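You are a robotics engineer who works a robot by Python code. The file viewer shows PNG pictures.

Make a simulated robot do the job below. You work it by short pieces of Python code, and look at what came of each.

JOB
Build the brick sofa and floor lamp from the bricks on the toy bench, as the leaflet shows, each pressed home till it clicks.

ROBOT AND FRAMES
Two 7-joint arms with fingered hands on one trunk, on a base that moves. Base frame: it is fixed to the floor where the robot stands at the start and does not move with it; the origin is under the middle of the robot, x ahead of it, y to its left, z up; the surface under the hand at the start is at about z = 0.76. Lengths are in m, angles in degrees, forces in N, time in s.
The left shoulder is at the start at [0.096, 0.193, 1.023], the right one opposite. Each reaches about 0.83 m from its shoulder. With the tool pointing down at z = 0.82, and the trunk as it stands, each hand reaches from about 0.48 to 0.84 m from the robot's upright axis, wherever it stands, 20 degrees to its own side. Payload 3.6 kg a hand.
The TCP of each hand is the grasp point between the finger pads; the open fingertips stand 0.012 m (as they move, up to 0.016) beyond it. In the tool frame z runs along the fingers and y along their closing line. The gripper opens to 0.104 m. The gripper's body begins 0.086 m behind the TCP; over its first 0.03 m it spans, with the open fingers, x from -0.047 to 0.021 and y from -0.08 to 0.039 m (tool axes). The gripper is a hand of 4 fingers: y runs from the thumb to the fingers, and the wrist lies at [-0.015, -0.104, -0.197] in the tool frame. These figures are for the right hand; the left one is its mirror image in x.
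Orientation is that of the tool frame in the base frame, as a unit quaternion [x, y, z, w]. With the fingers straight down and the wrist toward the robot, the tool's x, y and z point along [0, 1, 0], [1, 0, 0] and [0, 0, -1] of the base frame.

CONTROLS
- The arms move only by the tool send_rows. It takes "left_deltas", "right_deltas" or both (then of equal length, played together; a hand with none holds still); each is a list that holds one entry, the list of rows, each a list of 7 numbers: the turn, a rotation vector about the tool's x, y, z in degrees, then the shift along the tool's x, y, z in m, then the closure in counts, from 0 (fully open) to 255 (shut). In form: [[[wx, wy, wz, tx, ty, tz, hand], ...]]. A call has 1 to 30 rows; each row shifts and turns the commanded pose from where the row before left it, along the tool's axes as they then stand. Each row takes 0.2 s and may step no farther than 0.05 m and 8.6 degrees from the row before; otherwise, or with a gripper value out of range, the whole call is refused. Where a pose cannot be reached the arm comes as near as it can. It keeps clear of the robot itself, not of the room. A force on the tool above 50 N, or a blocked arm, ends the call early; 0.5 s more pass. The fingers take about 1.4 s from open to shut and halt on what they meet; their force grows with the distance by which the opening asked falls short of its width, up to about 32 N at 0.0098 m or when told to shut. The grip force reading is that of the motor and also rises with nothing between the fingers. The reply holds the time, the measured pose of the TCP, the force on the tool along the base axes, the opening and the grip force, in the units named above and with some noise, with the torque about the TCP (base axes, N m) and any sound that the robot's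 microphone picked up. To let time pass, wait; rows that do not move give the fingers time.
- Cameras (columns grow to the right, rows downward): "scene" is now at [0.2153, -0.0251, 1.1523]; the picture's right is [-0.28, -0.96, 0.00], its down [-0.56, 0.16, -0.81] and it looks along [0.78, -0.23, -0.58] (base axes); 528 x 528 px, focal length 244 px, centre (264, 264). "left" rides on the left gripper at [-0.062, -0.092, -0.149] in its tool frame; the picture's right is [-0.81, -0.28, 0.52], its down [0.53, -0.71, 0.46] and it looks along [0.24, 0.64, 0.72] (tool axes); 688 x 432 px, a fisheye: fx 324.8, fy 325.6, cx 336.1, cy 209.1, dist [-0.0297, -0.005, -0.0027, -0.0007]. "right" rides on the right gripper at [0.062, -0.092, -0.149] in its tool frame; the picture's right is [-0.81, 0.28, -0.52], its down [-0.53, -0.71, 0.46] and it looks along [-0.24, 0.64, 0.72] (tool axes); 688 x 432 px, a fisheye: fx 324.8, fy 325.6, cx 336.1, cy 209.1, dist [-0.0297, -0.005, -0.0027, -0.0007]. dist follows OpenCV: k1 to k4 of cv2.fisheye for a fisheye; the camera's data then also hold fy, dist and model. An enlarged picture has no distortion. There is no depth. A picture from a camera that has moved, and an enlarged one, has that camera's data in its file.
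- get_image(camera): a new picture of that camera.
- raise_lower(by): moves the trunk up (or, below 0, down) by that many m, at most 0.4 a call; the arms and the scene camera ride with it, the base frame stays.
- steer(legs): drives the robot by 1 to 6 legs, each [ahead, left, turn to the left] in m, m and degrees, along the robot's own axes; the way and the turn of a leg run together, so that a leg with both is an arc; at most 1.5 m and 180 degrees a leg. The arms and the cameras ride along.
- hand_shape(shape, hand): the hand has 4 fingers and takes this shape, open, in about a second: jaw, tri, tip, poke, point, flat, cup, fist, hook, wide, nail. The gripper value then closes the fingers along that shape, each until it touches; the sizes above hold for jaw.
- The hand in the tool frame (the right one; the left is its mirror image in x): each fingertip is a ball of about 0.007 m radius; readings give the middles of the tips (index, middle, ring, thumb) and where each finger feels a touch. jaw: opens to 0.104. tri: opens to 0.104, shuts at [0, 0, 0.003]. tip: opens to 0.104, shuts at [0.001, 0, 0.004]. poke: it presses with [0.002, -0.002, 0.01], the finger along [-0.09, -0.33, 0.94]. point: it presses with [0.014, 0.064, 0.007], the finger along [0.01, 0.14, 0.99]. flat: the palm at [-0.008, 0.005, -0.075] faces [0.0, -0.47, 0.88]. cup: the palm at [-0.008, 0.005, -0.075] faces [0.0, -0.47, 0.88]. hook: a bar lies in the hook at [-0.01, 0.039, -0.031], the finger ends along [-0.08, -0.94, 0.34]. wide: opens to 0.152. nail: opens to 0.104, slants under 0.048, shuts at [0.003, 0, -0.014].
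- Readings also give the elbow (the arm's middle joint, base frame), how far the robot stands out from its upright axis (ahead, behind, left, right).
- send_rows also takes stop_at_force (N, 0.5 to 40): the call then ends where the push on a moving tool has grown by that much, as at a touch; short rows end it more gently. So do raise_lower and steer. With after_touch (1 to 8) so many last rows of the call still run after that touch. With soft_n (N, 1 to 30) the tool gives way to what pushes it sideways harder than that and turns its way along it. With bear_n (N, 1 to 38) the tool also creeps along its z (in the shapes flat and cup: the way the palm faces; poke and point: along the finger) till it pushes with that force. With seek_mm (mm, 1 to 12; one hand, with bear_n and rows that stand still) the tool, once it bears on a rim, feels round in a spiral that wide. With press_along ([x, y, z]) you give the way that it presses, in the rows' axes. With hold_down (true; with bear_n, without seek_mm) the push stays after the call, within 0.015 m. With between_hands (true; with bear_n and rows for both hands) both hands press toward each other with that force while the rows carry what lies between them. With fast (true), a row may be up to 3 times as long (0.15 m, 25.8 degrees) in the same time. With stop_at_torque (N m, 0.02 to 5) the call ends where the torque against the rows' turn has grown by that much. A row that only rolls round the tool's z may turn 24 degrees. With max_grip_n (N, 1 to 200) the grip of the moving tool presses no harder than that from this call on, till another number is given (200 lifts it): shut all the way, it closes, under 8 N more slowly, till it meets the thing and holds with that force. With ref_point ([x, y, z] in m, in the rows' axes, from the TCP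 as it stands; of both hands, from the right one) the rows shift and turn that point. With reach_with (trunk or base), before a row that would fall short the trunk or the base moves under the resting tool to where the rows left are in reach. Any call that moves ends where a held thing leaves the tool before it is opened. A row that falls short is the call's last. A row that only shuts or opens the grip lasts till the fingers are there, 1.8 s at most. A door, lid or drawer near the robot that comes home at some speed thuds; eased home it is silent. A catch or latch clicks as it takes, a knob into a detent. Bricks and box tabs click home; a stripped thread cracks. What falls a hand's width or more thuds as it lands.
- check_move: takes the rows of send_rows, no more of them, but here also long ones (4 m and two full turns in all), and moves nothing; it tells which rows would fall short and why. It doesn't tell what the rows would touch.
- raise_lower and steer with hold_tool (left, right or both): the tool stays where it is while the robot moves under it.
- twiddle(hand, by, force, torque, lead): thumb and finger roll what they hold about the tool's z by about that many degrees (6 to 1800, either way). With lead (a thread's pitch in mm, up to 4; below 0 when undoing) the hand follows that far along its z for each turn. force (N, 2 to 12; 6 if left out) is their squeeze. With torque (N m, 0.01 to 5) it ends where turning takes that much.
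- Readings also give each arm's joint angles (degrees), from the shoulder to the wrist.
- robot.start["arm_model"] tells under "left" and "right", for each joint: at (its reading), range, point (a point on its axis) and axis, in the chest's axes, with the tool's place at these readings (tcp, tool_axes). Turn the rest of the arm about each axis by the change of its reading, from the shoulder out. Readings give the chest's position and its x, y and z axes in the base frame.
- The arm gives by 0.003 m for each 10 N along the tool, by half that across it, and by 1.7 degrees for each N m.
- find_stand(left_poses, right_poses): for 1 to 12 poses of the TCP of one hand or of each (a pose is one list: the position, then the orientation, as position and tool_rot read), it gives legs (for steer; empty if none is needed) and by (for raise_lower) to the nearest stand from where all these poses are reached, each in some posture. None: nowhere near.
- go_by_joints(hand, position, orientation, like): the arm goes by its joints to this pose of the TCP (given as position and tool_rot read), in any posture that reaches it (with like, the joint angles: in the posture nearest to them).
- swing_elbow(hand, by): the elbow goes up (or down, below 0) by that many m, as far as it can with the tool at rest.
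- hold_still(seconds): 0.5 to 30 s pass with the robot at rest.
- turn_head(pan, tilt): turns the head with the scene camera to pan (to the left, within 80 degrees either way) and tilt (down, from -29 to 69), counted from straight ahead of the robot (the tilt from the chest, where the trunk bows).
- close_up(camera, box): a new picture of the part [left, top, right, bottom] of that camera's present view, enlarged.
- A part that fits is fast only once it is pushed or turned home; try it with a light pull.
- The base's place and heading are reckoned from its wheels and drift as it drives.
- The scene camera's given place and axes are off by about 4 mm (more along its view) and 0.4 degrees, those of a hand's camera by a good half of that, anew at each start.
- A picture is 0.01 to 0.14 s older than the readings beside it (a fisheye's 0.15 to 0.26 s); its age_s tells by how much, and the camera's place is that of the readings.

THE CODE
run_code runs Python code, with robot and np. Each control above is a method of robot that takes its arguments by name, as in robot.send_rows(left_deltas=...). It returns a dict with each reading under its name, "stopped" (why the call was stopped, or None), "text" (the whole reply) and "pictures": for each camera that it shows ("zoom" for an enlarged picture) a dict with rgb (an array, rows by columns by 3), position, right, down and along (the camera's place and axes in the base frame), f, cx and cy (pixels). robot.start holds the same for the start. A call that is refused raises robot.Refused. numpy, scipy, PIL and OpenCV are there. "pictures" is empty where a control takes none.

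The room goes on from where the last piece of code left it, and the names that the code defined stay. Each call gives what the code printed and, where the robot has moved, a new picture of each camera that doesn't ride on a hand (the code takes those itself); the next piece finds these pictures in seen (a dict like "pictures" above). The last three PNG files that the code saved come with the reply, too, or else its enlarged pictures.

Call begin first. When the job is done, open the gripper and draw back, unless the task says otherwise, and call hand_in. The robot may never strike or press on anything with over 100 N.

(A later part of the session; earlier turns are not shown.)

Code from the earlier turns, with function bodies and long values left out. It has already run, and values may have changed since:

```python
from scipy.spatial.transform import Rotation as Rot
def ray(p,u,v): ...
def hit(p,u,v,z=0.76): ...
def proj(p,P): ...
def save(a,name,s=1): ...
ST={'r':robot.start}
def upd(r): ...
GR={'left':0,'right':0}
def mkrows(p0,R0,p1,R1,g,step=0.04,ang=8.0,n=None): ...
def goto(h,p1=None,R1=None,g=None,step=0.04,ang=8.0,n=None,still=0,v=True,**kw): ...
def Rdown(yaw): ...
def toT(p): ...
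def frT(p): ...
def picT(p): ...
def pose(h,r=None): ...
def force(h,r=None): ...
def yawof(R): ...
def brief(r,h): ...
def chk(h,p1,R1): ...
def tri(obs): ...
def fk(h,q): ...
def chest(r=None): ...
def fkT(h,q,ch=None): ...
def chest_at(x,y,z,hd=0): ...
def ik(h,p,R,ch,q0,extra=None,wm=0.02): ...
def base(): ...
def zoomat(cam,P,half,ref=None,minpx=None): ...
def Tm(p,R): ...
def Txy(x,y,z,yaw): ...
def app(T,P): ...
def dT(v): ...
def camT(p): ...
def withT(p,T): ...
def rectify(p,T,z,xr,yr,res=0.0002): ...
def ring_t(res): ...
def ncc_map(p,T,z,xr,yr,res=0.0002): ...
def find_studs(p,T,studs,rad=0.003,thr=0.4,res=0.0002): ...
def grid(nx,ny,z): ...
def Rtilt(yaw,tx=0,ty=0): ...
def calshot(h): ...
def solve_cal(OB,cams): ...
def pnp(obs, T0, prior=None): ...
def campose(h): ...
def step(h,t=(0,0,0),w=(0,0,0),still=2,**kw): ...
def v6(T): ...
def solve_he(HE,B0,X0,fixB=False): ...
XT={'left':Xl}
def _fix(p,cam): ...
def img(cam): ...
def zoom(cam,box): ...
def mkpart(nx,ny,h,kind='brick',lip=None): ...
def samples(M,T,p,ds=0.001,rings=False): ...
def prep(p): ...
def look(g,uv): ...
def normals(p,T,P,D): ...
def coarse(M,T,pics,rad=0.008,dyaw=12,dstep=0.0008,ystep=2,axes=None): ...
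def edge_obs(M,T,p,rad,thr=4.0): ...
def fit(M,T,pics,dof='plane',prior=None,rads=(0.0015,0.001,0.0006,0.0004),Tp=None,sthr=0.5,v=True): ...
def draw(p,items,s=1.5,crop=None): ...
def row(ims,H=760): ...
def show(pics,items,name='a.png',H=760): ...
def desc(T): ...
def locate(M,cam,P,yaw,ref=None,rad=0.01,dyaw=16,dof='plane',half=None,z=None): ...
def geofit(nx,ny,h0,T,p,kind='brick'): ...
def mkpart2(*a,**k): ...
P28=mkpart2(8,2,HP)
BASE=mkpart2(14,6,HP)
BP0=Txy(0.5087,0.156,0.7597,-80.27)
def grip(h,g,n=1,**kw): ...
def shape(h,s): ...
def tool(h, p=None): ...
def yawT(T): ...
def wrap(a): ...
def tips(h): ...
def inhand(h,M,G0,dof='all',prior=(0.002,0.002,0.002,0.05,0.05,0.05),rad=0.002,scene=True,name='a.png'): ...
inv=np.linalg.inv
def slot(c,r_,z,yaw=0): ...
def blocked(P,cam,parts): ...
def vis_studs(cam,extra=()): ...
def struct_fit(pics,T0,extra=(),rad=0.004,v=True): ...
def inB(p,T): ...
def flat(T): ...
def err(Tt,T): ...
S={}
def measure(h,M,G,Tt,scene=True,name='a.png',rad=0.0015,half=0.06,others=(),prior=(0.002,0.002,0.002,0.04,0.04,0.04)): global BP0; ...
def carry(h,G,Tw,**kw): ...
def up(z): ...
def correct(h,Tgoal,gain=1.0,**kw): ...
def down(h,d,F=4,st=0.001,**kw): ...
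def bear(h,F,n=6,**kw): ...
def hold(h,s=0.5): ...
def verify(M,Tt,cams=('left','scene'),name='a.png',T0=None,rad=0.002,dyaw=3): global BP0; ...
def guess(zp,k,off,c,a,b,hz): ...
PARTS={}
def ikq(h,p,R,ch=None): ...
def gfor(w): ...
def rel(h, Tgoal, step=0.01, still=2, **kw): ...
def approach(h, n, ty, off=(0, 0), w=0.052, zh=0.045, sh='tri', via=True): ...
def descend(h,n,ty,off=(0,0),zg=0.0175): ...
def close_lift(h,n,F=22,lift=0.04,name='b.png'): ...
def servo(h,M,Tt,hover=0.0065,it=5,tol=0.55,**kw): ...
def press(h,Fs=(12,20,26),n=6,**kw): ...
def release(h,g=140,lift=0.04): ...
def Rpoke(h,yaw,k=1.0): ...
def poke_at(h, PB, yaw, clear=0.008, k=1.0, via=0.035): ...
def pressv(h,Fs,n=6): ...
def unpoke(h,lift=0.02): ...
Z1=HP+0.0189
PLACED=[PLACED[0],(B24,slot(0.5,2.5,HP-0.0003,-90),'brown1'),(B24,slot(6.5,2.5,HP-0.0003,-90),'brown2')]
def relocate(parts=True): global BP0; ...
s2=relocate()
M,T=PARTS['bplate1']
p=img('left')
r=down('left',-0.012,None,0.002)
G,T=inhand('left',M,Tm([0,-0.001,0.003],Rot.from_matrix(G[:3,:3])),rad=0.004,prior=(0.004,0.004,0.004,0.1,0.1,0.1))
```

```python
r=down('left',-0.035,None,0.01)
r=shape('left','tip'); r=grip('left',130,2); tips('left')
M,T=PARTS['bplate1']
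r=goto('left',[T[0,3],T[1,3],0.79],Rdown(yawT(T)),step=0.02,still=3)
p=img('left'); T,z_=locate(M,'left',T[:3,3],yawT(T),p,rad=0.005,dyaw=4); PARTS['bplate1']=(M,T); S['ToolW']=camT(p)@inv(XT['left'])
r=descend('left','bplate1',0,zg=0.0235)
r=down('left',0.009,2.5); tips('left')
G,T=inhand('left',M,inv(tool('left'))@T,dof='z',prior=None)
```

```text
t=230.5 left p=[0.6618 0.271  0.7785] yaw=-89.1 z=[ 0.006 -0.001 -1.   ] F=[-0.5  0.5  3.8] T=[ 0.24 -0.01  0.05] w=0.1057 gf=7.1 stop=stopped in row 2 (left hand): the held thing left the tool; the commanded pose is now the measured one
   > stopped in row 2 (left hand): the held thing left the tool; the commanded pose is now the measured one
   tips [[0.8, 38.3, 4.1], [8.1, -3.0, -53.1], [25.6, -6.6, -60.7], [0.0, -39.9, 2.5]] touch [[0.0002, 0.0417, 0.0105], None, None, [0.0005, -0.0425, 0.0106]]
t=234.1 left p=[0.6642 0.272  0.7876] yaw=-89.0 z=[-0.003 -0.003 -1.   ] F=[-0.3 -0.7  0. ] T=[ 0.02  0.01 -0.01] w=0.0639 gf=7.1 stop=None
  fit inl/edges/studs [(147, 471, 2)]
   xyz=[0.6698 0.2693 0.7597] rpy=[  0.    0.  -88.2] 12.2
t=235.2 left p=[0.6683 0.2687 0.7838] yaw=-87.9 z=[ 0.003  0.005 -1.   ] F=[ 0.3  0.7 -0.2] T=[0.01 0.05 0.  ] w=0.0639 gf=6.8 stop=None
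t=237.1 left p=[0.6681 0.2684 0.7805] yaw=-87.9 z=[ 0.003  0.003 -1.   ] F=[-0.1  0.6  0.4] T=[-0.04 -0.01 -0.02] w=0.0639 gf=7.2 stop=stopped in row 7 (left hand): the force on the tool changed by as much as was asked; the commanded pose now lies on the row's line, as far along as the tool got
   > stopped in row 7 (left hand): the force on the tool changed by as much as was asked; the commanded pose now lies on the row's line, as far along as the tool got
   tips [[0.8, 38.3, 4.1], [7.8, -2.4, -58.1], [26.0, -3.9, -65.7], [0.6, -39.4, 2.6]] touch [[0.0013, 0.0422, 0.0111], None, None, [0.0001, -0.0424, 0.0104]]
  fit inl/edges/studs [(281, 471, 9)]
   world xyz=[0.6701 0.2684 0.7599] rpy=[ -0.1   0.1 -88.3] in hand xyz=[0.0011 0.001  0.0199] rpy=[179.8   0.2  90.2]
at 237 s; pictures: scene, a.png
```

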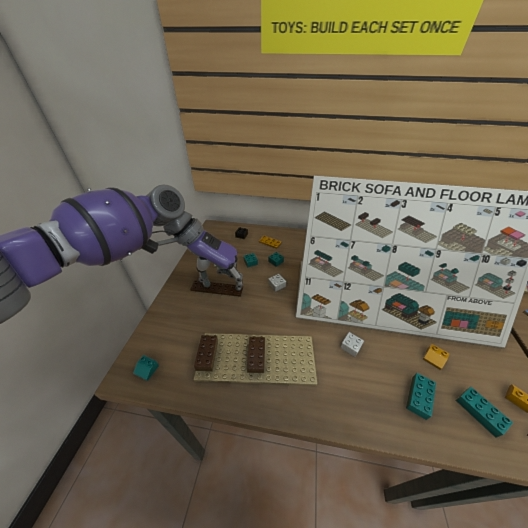

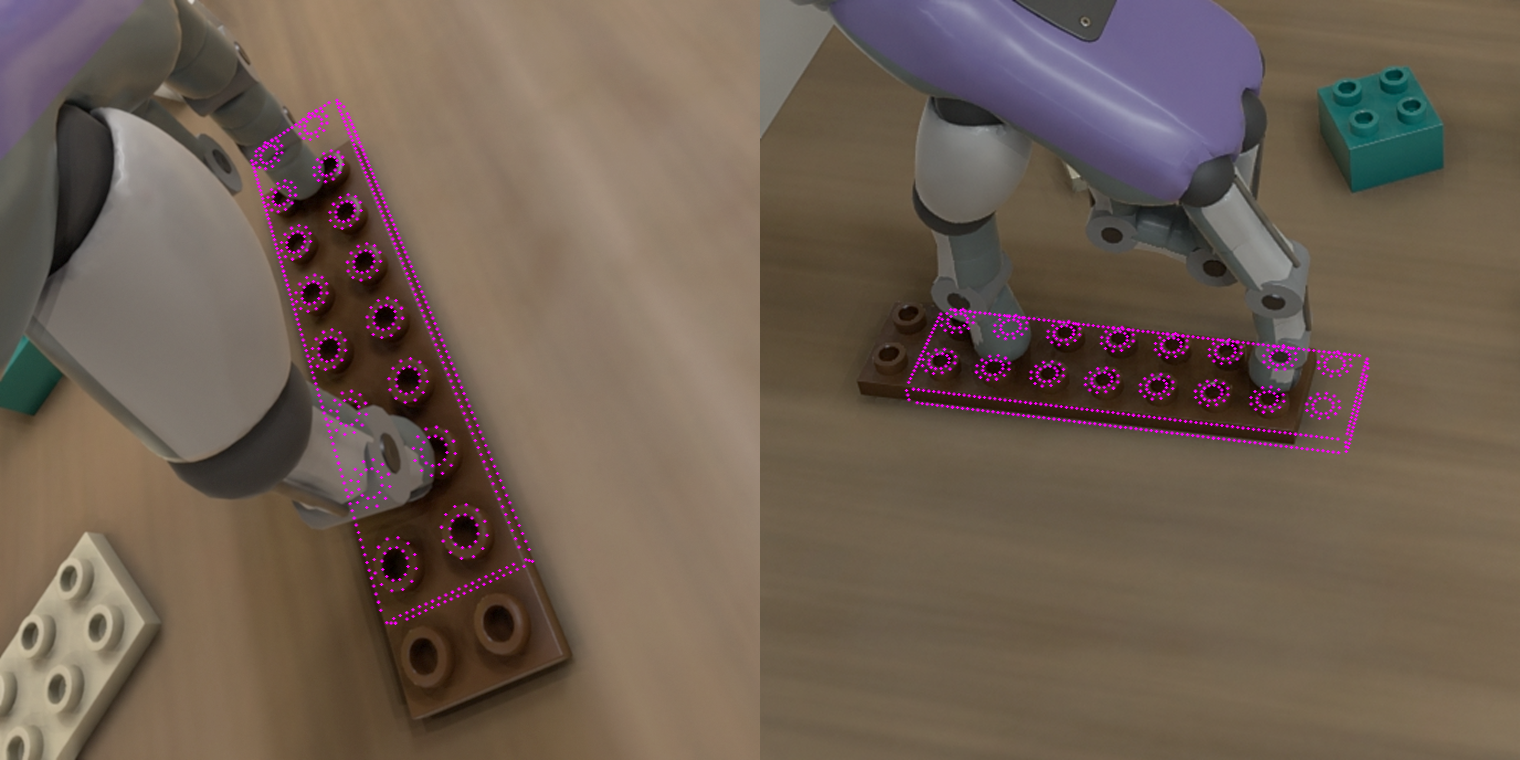

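```python
def lift(h,d,st=0.008):
    z0=pose(h)[0][2]
    for i in range(3):
        rest=z0+d-pose(h)[0][2]
        if rest<0.003: return ST['r']
        r=down(h,-rest,None,st)
    assert z0+d-pose(h)[0][2]<0.006,'lift fell short'
    return r
r=lift('left',0.05)
r=grip('left',60,2,max_grip_n=20); r=grip('left',130,2); brief(r,'left'); tips('left')
M,T=PARTS['bplate1']
p=img('left'); T,z_=locate(M,'left',T[:3,3]+[0,0.014,0],yawT(T),p,rad=0.008,dyaw=4); PARTS['bplate1']=(M,T)
show([z_,zoomat('scene',T[:3,3]+[0,0,0.02],0.09)],[(M,T)])
```

```text
t=238.8 left p=[0.67   0.2674 0.8301] yaw=-87.9 z=[ 0.003  0.005 -1.   ] F=[-0.8 -0.6 -0.8] T=[ 0.02 -0.01  0.01] w=0.0639 gf=7.3 stop=None
t=241.5 left p=[0.67   0.2673 0.8299] yaw=-87.9 z=[ 0.003  0.005 -1.   ] F=[-0.7 -0.4  0.1] T=[-0.   -0.02 -0.01] w=0.0492 gf=0.0 stop=None
   tips [[0.4, 31.7, 3.9], [8.0, -3.6, -47.3], [24.5, -7.1, -55.8], [-0.1, -33.9, 3.9]] touch None
  fit inl/edges/studs [(95, 439, 1)]
   xyz=[0.6734 0.2836 0.7597] rpy=[  0.    0.  -84.7] 8.5
at 241 s; pictures: scene, a.png
```

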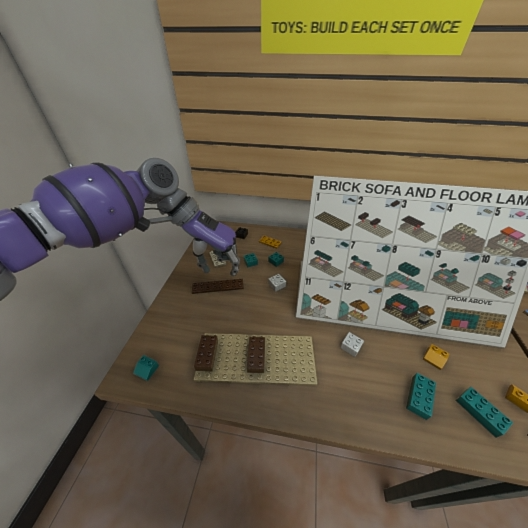

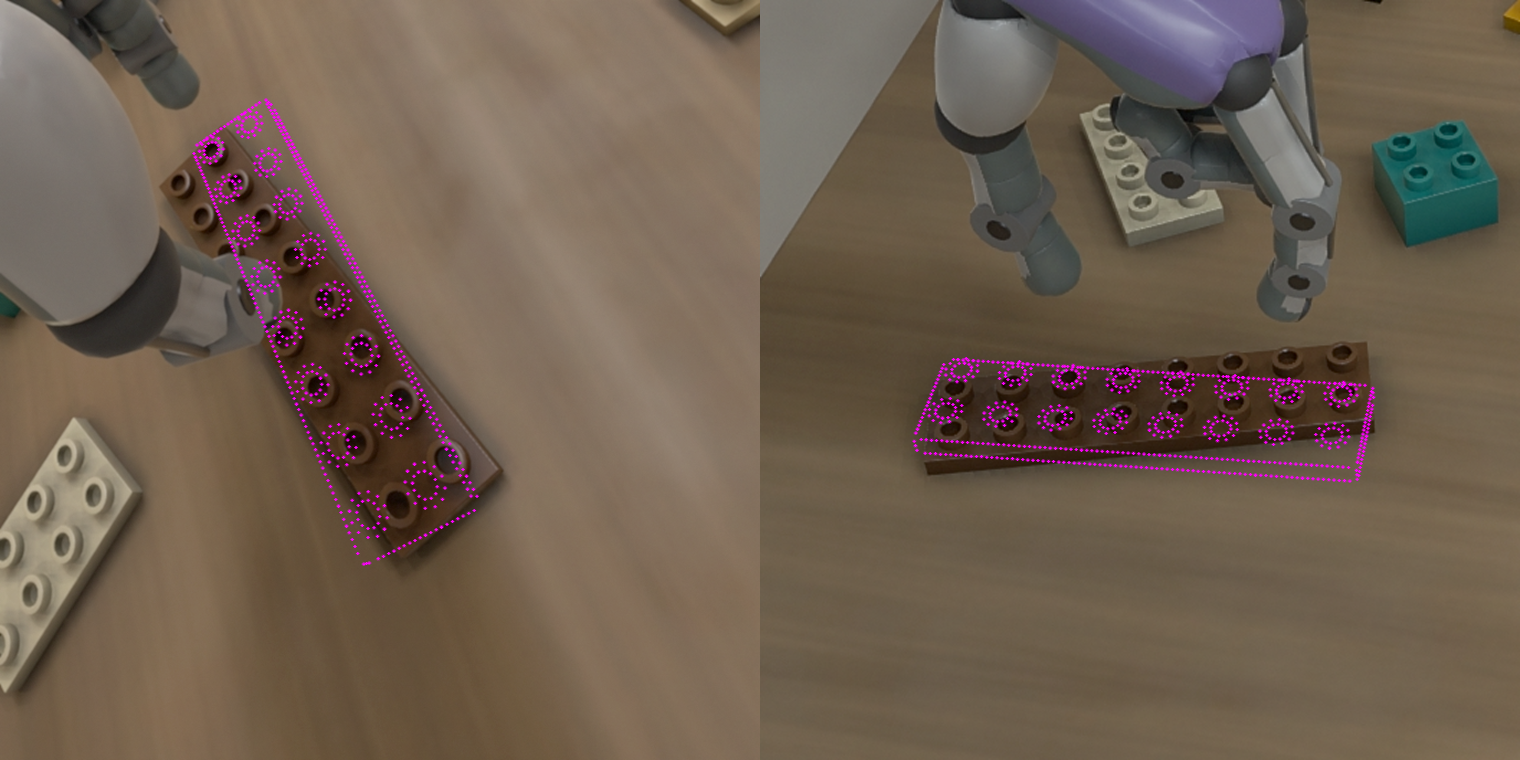

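```python
M,T=PARTS['bplate1']
T,z_=locate(M,'scene',[0.675,0.283,0],-73,rad=0.008,dyaw=8); PARTS['bplate1']=(M,T)
r=goto('left',[T[0,3],T[1,3],0.795],Rdown(yawT(T)),step=0.02,still=3)
p=img('left'); T,z2=locate(M,'left',T[:3,3],yawT(T),p,rad=0.004,dyaw=3); PARTS['bplate1']=(M,T); S['ToolW']=camT(p)@inv(XT['left'])
show([z2,z_],[(M,T)])
```

```text
fit inl/edges/studs [(266, 439, 14)]
   xyz=[0.6782 0.2834 0.7597] rpy=[  0.    0.  -72.5] 21.1
t=242.5 left p=[0.6775 0.2839 0.7954] yaw=-72.4 z=[ 0.  0. -1.] F=[ 0.2 -0.6  0.5] T=[ 0.02 -0.    0.02] w=0.0499 gf=0.1 stop=None
  fit inl/edges/studs [(379, 471, 12)]
   xyz=[0.6781 0.2843 0.7597] rpy=[  0.    0.  -72.6] 16.7
at 243 s; pictures: scene, a.png
```

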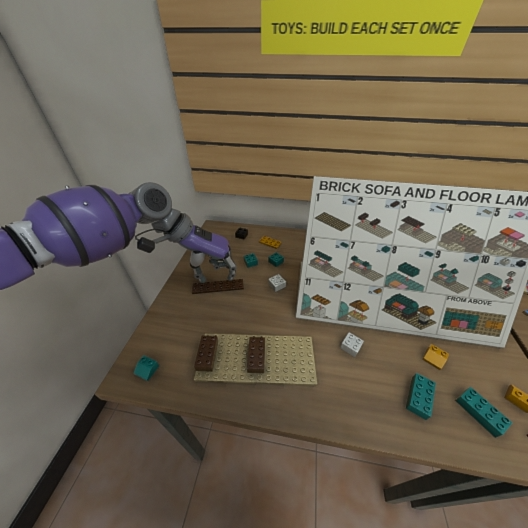

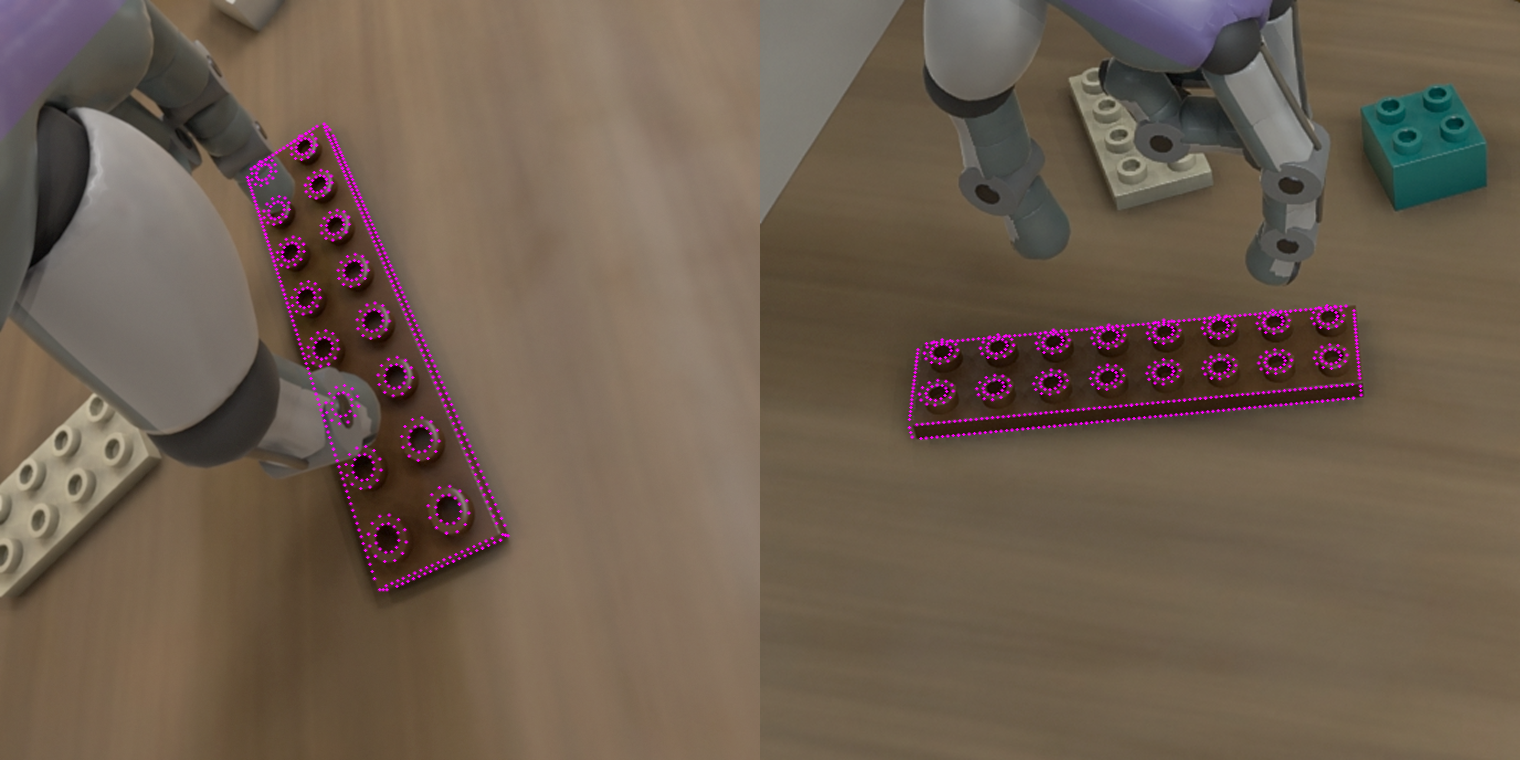

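```python
r=descend('left','bplate1',0,zg=0.023)
r=down('left',0.010,3); tips('left')
r=bear('left',4,4); tips('left')
G,T=inhand('left',M,inv(tool('left'))@T,dof='z',prior=None,name=None)
r=grip('left',200,3,max_grip_n=6); brief(r,'left'); tips('left')
r=down('left',-0.014,None,0.002); tips('left')
G,T=inhand('left',M,G,rad=0.003,prior=(0.004,0.004,0.004,0.1,0.1,0.1))
```

```text
t=243.6 left p=[0.6785 0.2821 0.7829] yaw=-72.5 z=[-0.002 -0.001 -1.   ] F=[-1.   0.4 -0.4] T=[ 0.02 -0.01 -0.02] w=0.0499 gf=0.0 stop=None
t=245.5 left p=[0.6776 0.2832 0.7781] yaw=-72.5 z=[ 0.  0. -1.] F=[-0.   0.1  0.9] T=[-0.01 -0.    0.  ] w=0.0497 gf=0.0 stop=stopped in row 7 (left hand): the force on the tool changed by as much as was asked; the commanded pose now lies on the row's line, as far along as the tool got
   > stopped in row 7 (left hand): the force on the tool changed by as much as was asked; the commanded pose now lies on the row's line, as far along as the tool got
   tips [[0.4, 31.7, 3.9], [8.0, -3.6, -47.3], [24.5, -7.1, -55.8], [0.4, -32.7, 2.7]] touch [[0.0024, 0.0356, 0.0091], None, None, [0.0023, -0.0379, 0.0079]]
t=246.7 left p=[0.6786 0.2837 0.7788] yaw=-72.4 z=[ 0.001 -0.002 -1.   ] F=[-0.3  0.2  2.9] T=[-0.08 -0.02  0.06] w=0.0499 gf=0.1 stop=None
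   tips [[0.4, 31.8, 4.0], [8.0, -3.6, -47.3], [24.5, -7.1, -55.8], [0.4, -32.7, 2.7]] touch [[-0.0002, 0.035, 0.0101], None, None, [0.0047, -0.0369, 0.0092]]
  fit inl/edges/studs [(356, 471, 8)]
   world xyz=[0.6775 0.284  0.7588] rpy=[  0.    0.  -72.1] in hand xyz=[-0.0003 -0.0002  0.0191] rpy=[180.   -0.1  89.6]
t=247.8 left p=[0.6769 0.2833 0.7793] yaw=-72.5 z=[ 0.003 -0.003 -1.   ] F=[-0.8 -1.1  3.8] T=[ 0.    0.04 -0.02] w=0.0361 gf=6.1 stop=None
   tips [[-0.4, 22.5, 4.2], [8.2, -2.7, -49.8], [24.5, -7.2, -58.7], [0.0, -27.6, 2.9]] touch [[0.0009, 0.0229, 0.0101], None, None, [0.0022, -0.0287, 0.0106]]
t=249.6 left p=[0.6775 0.2844 0.7906] yaw=-72.5 z=[ 0.003 -0.001 -1.   ] F=[ 1.5 -0.1  0.4] T=[-0.02 -0.04 -0.03] w=0.0347 gf=3.3 stop=None
   tips [[-0.5, 21.6, 4.0], [8.1, -2.8, -53.7], [25.0, -5.7, -61.1], [-0.8, -27.9, 2.7]] touch [[0.0007, 0.023, 0.0108], None, None, [-0.0013, -0.0305, 0.0106]]
  fit inl/edges/studs [(399, 471, 8)]
   world xyz=[0.6774 0.2856 0.7705] rpy=[  4.1  -0.6 -72.6] in hand xyz=[ 0.0015 -0.0022  0.0202] rpy=[-175.9    0.4   89.8]
at 250 s; pictures: scene, a.png
```

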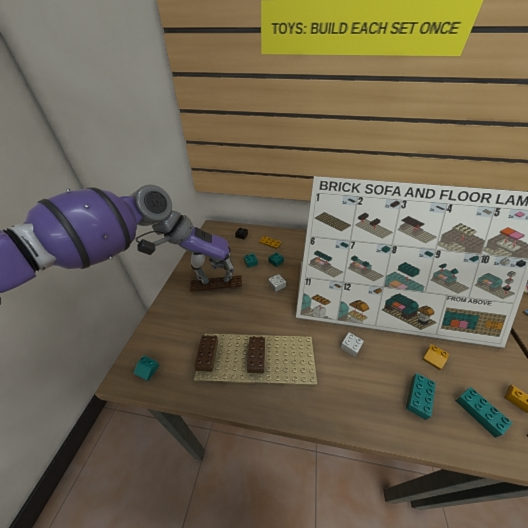

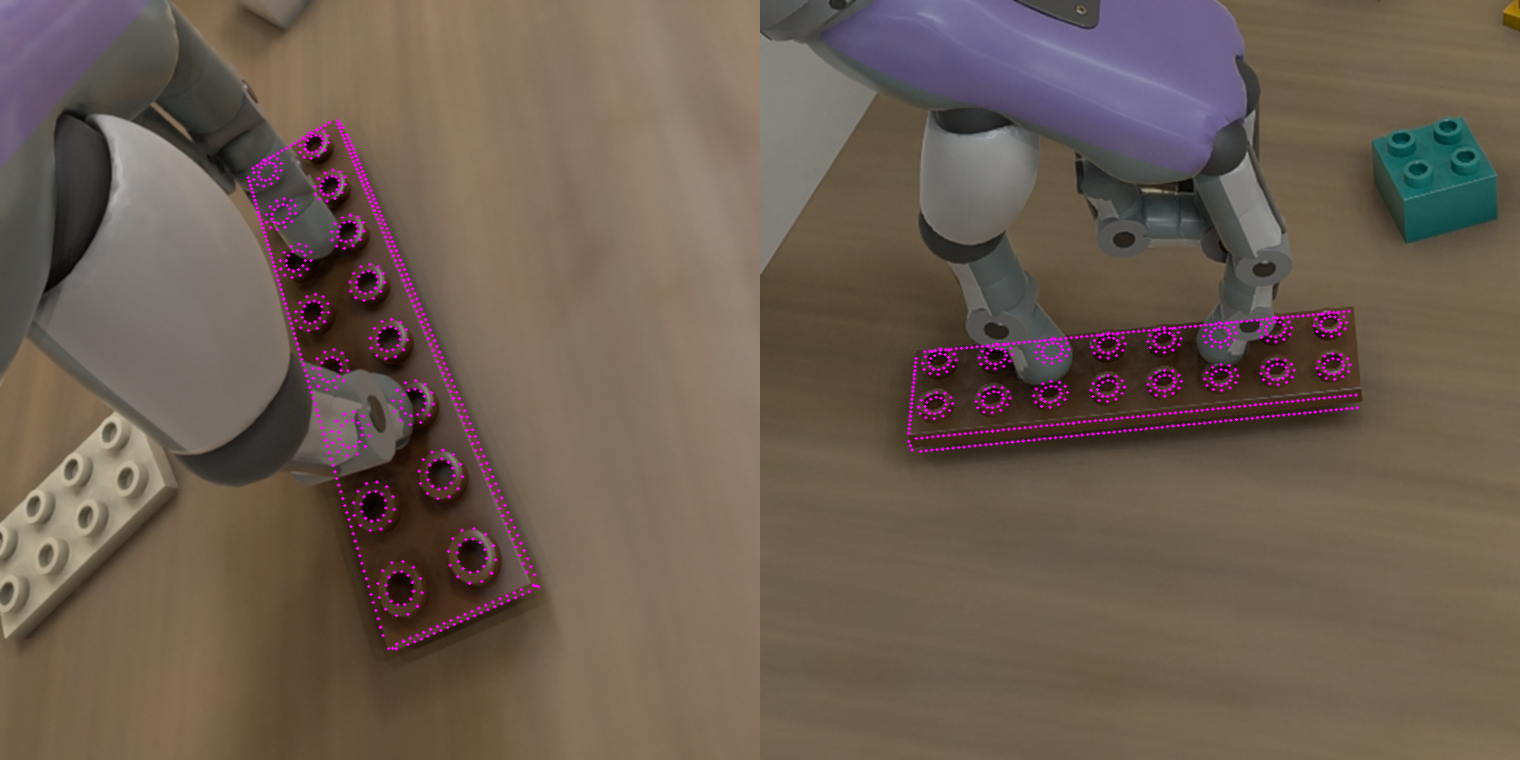

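```python
Tt=slot(3.5,1.5,Z1,0); M=P28
r=down('left',-0.03,None,0.005); tips('left')
G,T=inhand('left',M,G,rad=0.002,prior=(0.004,0.004,0.004,0.1,0.1,0.1),name=None)
r=carry('left',G,BP0@Tt@up(0.018),step=0.012,ang=2,still=2); tips('left')
G,T=measure('left',M,G,Tt,prior=(0.003,0.003,0.003,0.08,0.05,0.05))
```

```text
t=251.1 left p=[0.6764 0.2831 0.8221] yaw=-72.5 z=[ 0.003 -0.001 -1.   ] F=[-0.7 -0.8 -0.5] T=[-0.   -0.01 -0.01] w=0.0347 gf=3.2 stop=None
   tips [[-0.5, 21.6, 4.0], [8.1, -2.8, -53.7], [25.0, -5.7, -61.1], [0.0, -28.1, 3.5]] touch [[0.0, 0.0232, 0.0117], None, None, [-0.0006, -0.0295, 0.011]]
  fit inl/edges/studs [(395, 471, 8)]
   world xyz=[0.6767 0.2871 0.8011] rpy=[  3.6  -0.6 -72.5] in hand xyz=[ 0.0015 -0.0021  0.0205] rpy=[-176.4    0.5   89.8]
t=255.2 left p=[0.4895 0.1941 0.8221] yaw=-82.0 z=[-0.072 -0.003 -0.997] F=[ 0.5  0.3 -0.4] T=[0.03 0.01 0.02] w=0.0347 gf=3.0 stop=None
   tips [[-0.5, 21.6, 4.0], [8.1, -2.8, -53.7], [25.0, -5.7, -61.1], [0.0, -28.1, 3.5]] touch [[-0.0005, 0.023, 0.0113], None, None, [-0.0002, -0.0288, 0.011]]
   struct[left] studs 30/30 med 0.04 xyz=[0.5099 0.1509 0.7595] rpy=[ -0.    0.  -81.8]
   struct[scene] studs 62/63 med 0.06 xyz=[0.5111 0.1505 0.7597] rpy=[  0.1  -0.1 -81.7]
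  fit inl/edges/studs [(372, 471, 8), (283, 407, 10)]
   ERR mm/deg [-1.38  1.75 17.35 -0.45  0.11 -0.12]  in hand xyz=[ 0.0015 -0.0023  0.0202] rpy=[-176.3    0.4   89.9]
at 255 s; pictures: scene, a.png
```

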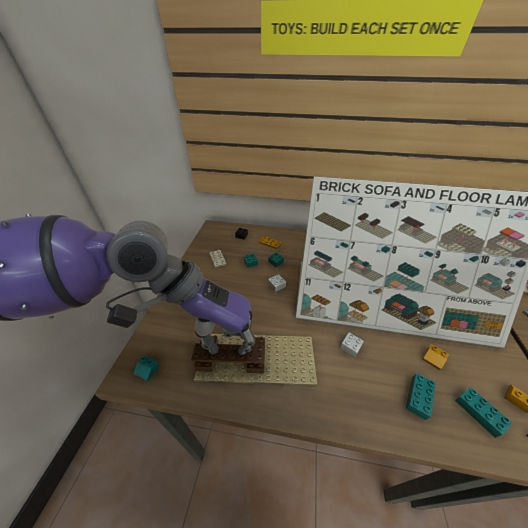

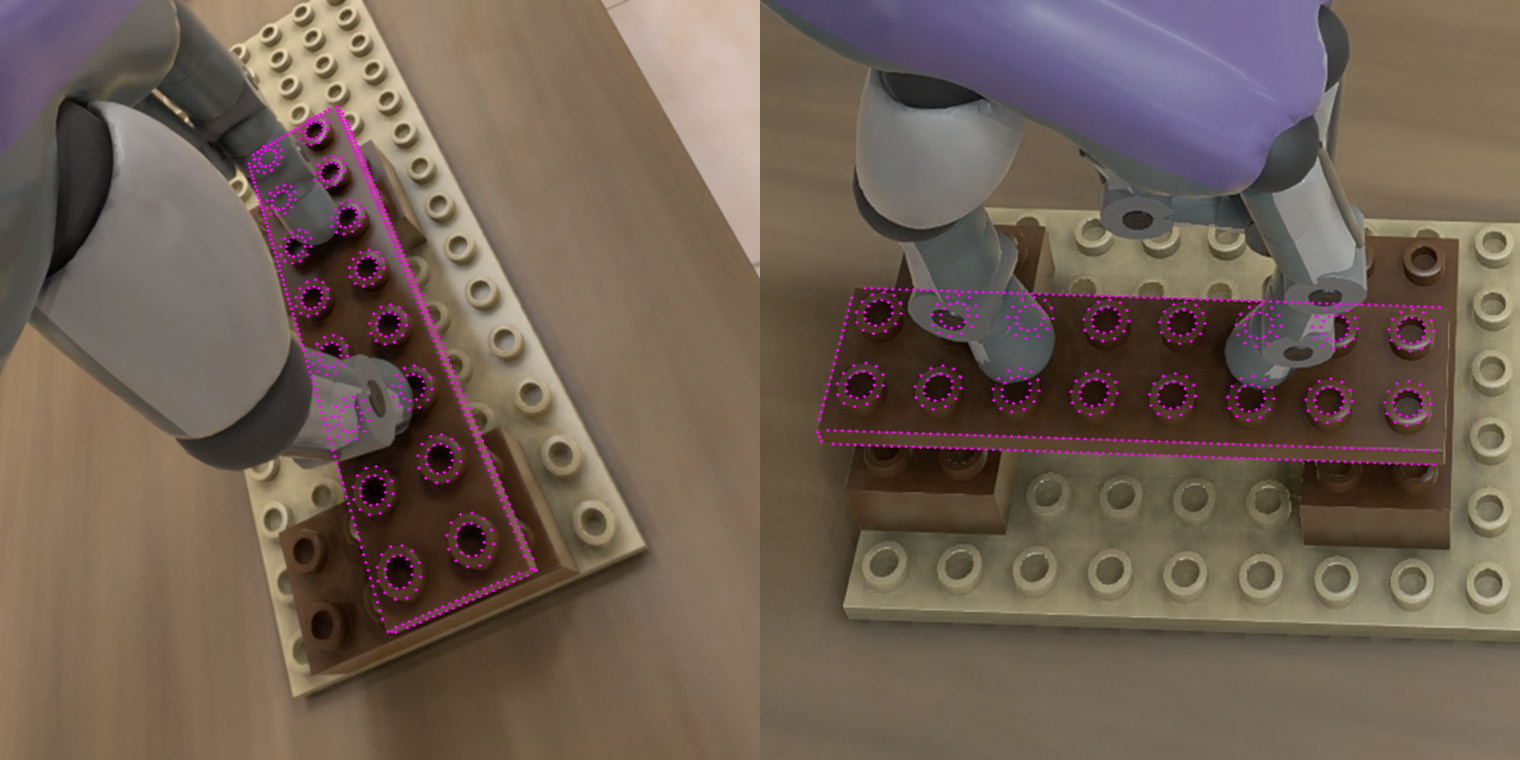

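```python
ok=servo('left',M,Tt,prior=(0.003,0.003,0.003,0.08,0.05,0.05),name=None); print(ok)
r=down('left',0.009,3)
G,T=measure('left',M,S['G'],Tt,prior=(0.003,0.003,0.003,0.08,0.05,0.05))
```

```text
struct[left] studs 32/32 med 0.05 xyz=[0.511  0.1517 0.7598] rpy=[  0.1   0.1 -81.7]
   struct[scene] studs 62/62 med 0.06 xyz=[0.5111 0.1504 0.7597] rpy=[  0.2   0.  -81.7]
  fit inl/edges/studs [(349, 471, 8), (287, 407, 10)]
   ERR mm/deg [ 0.03  0.86  8.04  0.24 -0.04 -0.11]  in hand xyz=[ 0.0016 -0.0022  0.0203] rpy=[-176.     0.5   89.9]
   struct[left] studs 28/28 med 0.05 xyz=[0.5094 0.1511 0.7604] rpy=[  0.1   0.  -81.8]
   struct[scene] studs 61/61 med 0.06 xyz=[0.5111 0.1504 0.7597] rpy=[  0.2  -0.  -81.7]
  fit inl/edges/studs [(360, 471, 8), (283, 407, 10)]
   ERR mm/deg [ 0.07  0.62  7.03 -0.02 -0.01 -0.1 ]  in hand xyz=[ 0.0016 -0.0023  0.0202] rpy=[-176.2    0.5   89.9]
   struct[left] studs 34/34 med 0.05 xyz=[0.5107 0.1498 0.7603] rpy=[  0.1   0.1 -81.7]
   struct[scene] studs 62/62 med 0.06 xyz=[0.5111 0.1505 0.7597] rpy=[  0.1  -0.  -81.7]
  fit inl/edges/studs [(358, 471, 8), (284, 407, 10)]
   ERR mm/deg [ 0.19 -0.33  6.9   0.18 -0.01 -0.1 ]  in hand xyz=[ 0.0016 -0.0022  0.0203] rpy=[-176.1    0.5   89.9]
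True
t=259.2 left p=[0.4877 0.192  0.8094] yaw=-81.9 z=[-0.065 -0.001 -0.998] F=[0.1 0.4 0.2] T=[-0.04  0.03  0.04] w=0.0348 gf=4.7 stop=stopped in row 6 (left hand): the force on the tool changed by as much as was asked; the commanded pose now lies on the row's line, as far along as the tool got
   > stopped in row 6 (left hand): the force on the tool changed by as much as was asked; the commanded pose now lies on the row's line, as far along as the tool got
   struct[left] studs 34/34 med 0.04 xyz=[0.5098 0.1505 0.76  ] rpy=[  0.    0.1 -81.8]
   struct[scene] studs 64/65 med 0.06 xyz=[0.5105 0.1504 0.7597] rpy=[  0.1   0.  -81.7]
  fit inl/edges/studs [(372, 471, 7), (294, 407, 10)]
   ERR mm/deg [ 0.04  0.18  3.37  0.04 -0.04 -0.04]  in hand xyz=[ 0.0015 -0.0024  0.0202] rpy=[-176.2    0.5   89.9]
at 259 s; pictures: scene, a.png
```

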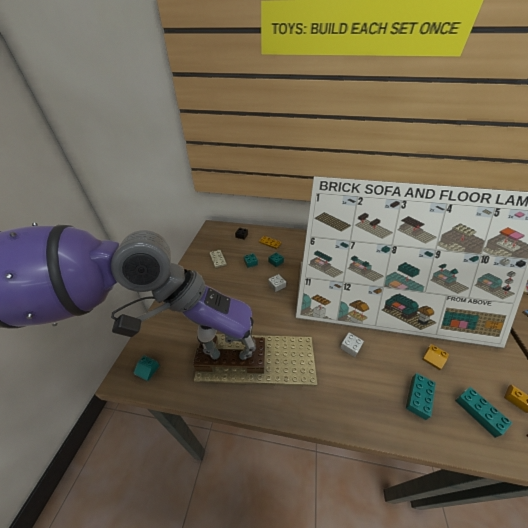

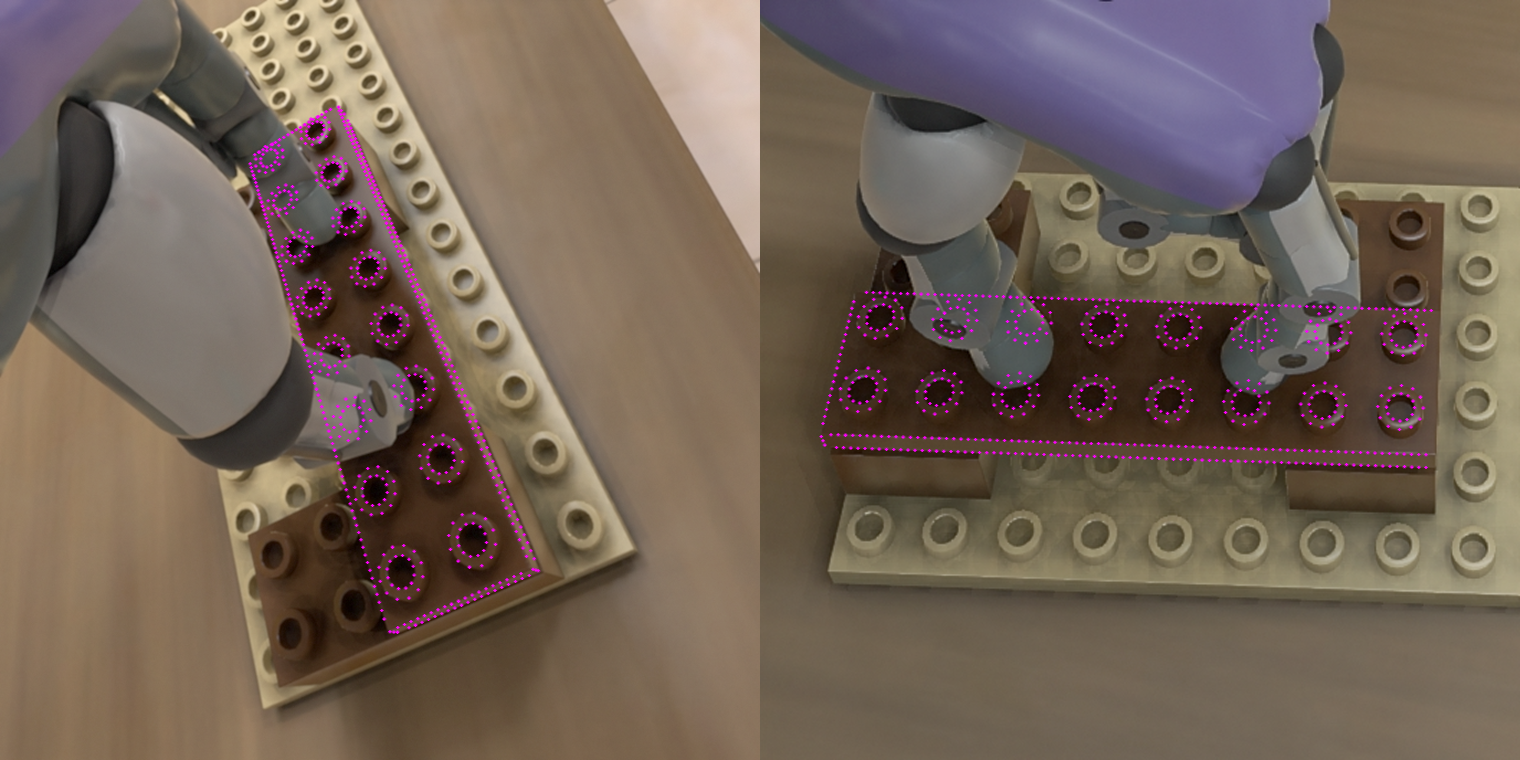

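```python
ok=pressv('left',(10,18,24,30)); tips('left'); print(ok)
G,T=measure('left',M,S['G'],Tt,prior=(0.003,0.003,0.003,0.08,0.05,0.05),rad=0.003)
```

```text
t=260.5 left p=[0.4876 0.1928 0.8071] yaw=-81.9 z=[-0.059 -0.005 -0.998] F=[-0.3  1.3 11.2] T=[ 0.09 -0.    0.01] w=0.0341 gf=6.2 stop=None
t=261.9 left p=[0.4879 0.1924 0.8066] yaw=-81.9 z=[-0.06  -0.003 -0.998] F=[-1.8  0.5 17.8] T=[0.15 0.1  0.02] w=0.0338 gf=5.7 stop=None
t=263.3 left p=[0.4879 0.1908 0.8033] yaw=-82.0 z=[-0.055 -0.004 -0.998] F=[-1.7  2.3 23.6] T=[ 0.2   0.14 -0.02] w=0.0347 gf=6.1 stop=None
   > heard: click
   tips [[-0.9, 19.6, 3.9], [8.1, -1.7, -57.6], [25.5, -3.4, -64.9], [-1.2, -30.3, 2.3]] touch [[-0.0002, 0.0196, 0.0104], None, None, [-0.0002, -0.031, 0.01]]
True
   struct[left] studs 35/35 med 0.04 xyz=[0.5103 0.1515 0.7604] rpy=[ -0.1   0.2 -81.8]
   struct[scene] studs 62/62 med 0.06 xyz=[0.5106 0.1505 0.7597] rpy=[  0.1   0.  -81.8]
  fit inl/edges/studs [(300, 471, 8), (224, 407, 10)]
   ERR mm/deg [ 0.07  0.05  0.1  -1.36  0.08 -0.05]  in hand xyz=[ 0.0008 -0.0044  0.0183] rpy=[-178.     0.1   90. ]
at 263 s; pictures: scene, a.png
```

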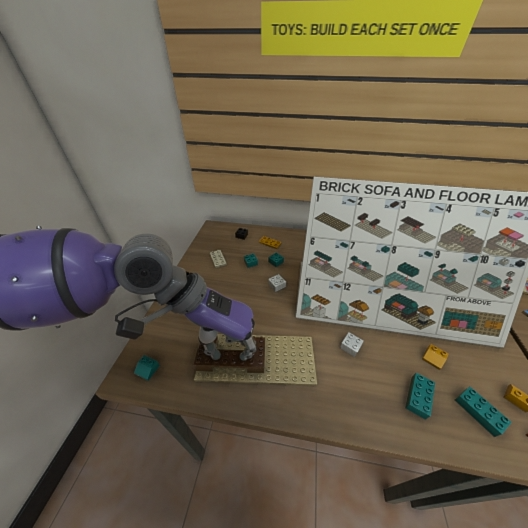

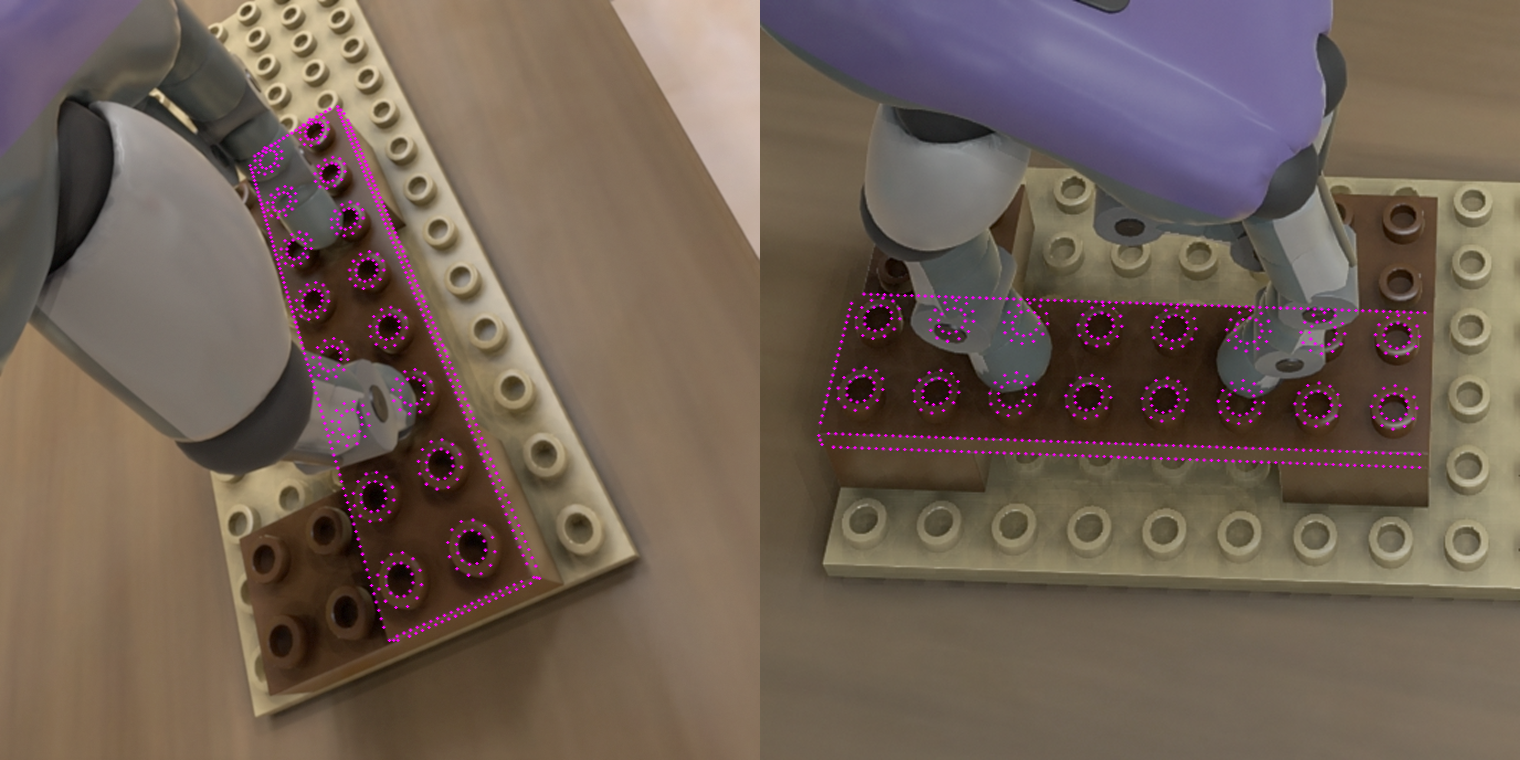

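```python
def unload(h,F=1.5):
    if force(h)[2]>3:
        v=pose(h)[1].inv().apply([0,0,-1.0]); bear(h,F,5,press_along=[float(x) for x in v])
unload('left'); r=down('left',-0.001,None)
r=grip('left',140,2); brief(r,'left'); tips('left')
r=down('left',-0.008,None,0.002); r=lift('left',0.04)
T=verify(M,Tt)
```

```text
t=264.5 left p=[0.4875 0.1925 0.8041] yaw=-82.0 z=[-0.064 -0.003 -0.998] F=[0.1 0.9 2.2] T=[-0.04  0.01  0.01] w=0.0331 gf=5.9 stop=None
t=265.2 left p=[0.4875 0.1925 0.8042] yaw=-81.9 z=[-0.065 -0.001 -0.998] F=[-0.   0.8  0.8] T=[-0.01  0.02  0.05] w=0.0341 gf=3.6 stop=None
t=266.3 left p=[0.4876 0.1924 0.8054] yaw=-81.9 z=[-0.062 -0.002 -0.998] F=[0.1 0.6 0.2] T=[ 0.02 -0.01  0.04] w=0.0476 gf=0.0 stop=None
   tips [[0.6, 29.9, 3.7], [9.3, -2.7, -46.7], [24.9, -7.0, -55.2], [0.6, -31.8, 3.0]] touch [[-0.001, 0.0345, 0.0098], None, None, None]
t=267.4 left p=[0.4869 0.192  0.8137] yaw=-81.9 z=[-0.062 -0.002 -0.998] F=[0.6 0.7 0.4] T=[ 0.04 -0.01  0.03] w=0.0476 gf=0.1 stop=None
t=269.0 left p=[0.4869 0.193  0.8539] yaw=-81.9 z=[-0.062 -0.002 -0.998] F=[ 0.7 -0.3  0.3] T=[0.03 0.   0.  ] w=0.0476 gf=0.0 stop=None
   struct[left] studs 34/34 med 0.04 xyz=[0.5101 0.1507 0.7606] rpy=[  0.1   0.2 -81.7]
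   struct[scene] studs 70/73 med 0.05 xyz=[0.5104 0.1496 0.7598] rpy=[  0.1   0.  -81.7]
  fit inl/edges/studs [(297, 439, 9), (256, 407, 16)]
   VERIFY [-0.02  0.12 -0.07 -0.61  0.09  0.  ]
at 269 s; pictures: scene, a.png
```

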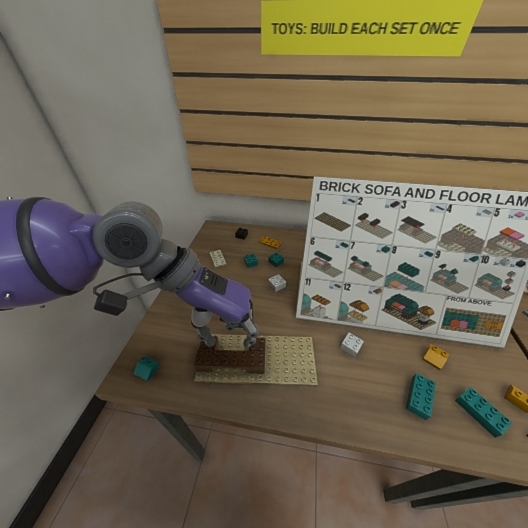

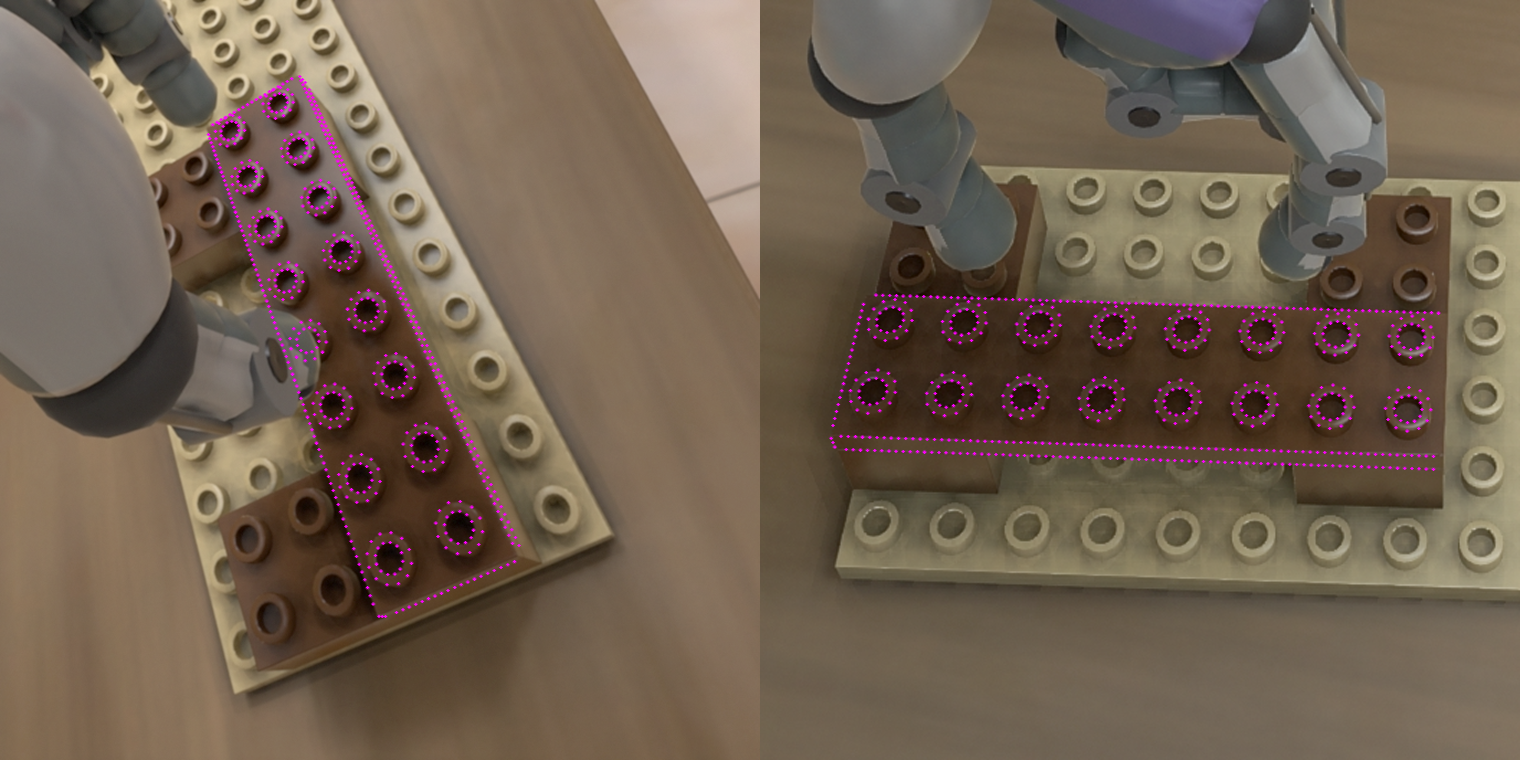

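```python
PLACED.append((P28,Tt,'bplate1')); PARTS.pop('bplate1'); PARTS.pop('brown2')
print(ST['r']['left_joint angles'])
print(ikq('left',[0.42,0.36,0.87],Rdown(-140)),ikq('left',[0.40,0.36,0.87],Rtilt(-130,-20,0)))
r=goto('left',[0.44,0.36,0.90],Rdown(-90)); r=goto('left',[0.42,0.36,0.88],Rdown(-140),still=2)
L1=img('left'); save(L1['rgb'],'l.png',2); print(ST['r']['left_joint angles'])
```

```text
[102.3, 62.4, -76.5, 124.5, 97.4, -58.7, -24.5]
(array([ 141.,   76., -117.,  116.,  126.,  -89., -105.]), np.float64(0.0), 26) (array([ 126.,   80., -108.,  106.,  141.,  -93., -110.]), np.float64(0.0), 22)
t=270.5 left p=[0.4391 0.3589 0.8992] yaw=-89.9 z=[ 0.004 -0.007 -1.   ] F=[-0.6 -0.9  0.7] T=[0.01 0.04 0.01] w=0.0476 gf=0.1 stop=None
t=272.3 left p=[0.422  0.3599 0.8796] yaw=-140.2 z=[ 0.002  0.002 -1.   ] F=[0.1 0.4 0.7] T=[0.   0.01 0.  ] w=0.0476 gf=0.0 stop=None
[99.6, 76.8, -68.7, 116.0, 121.4, -98.1, -98.9]
at 272 s; pictures: scene, l.png
```

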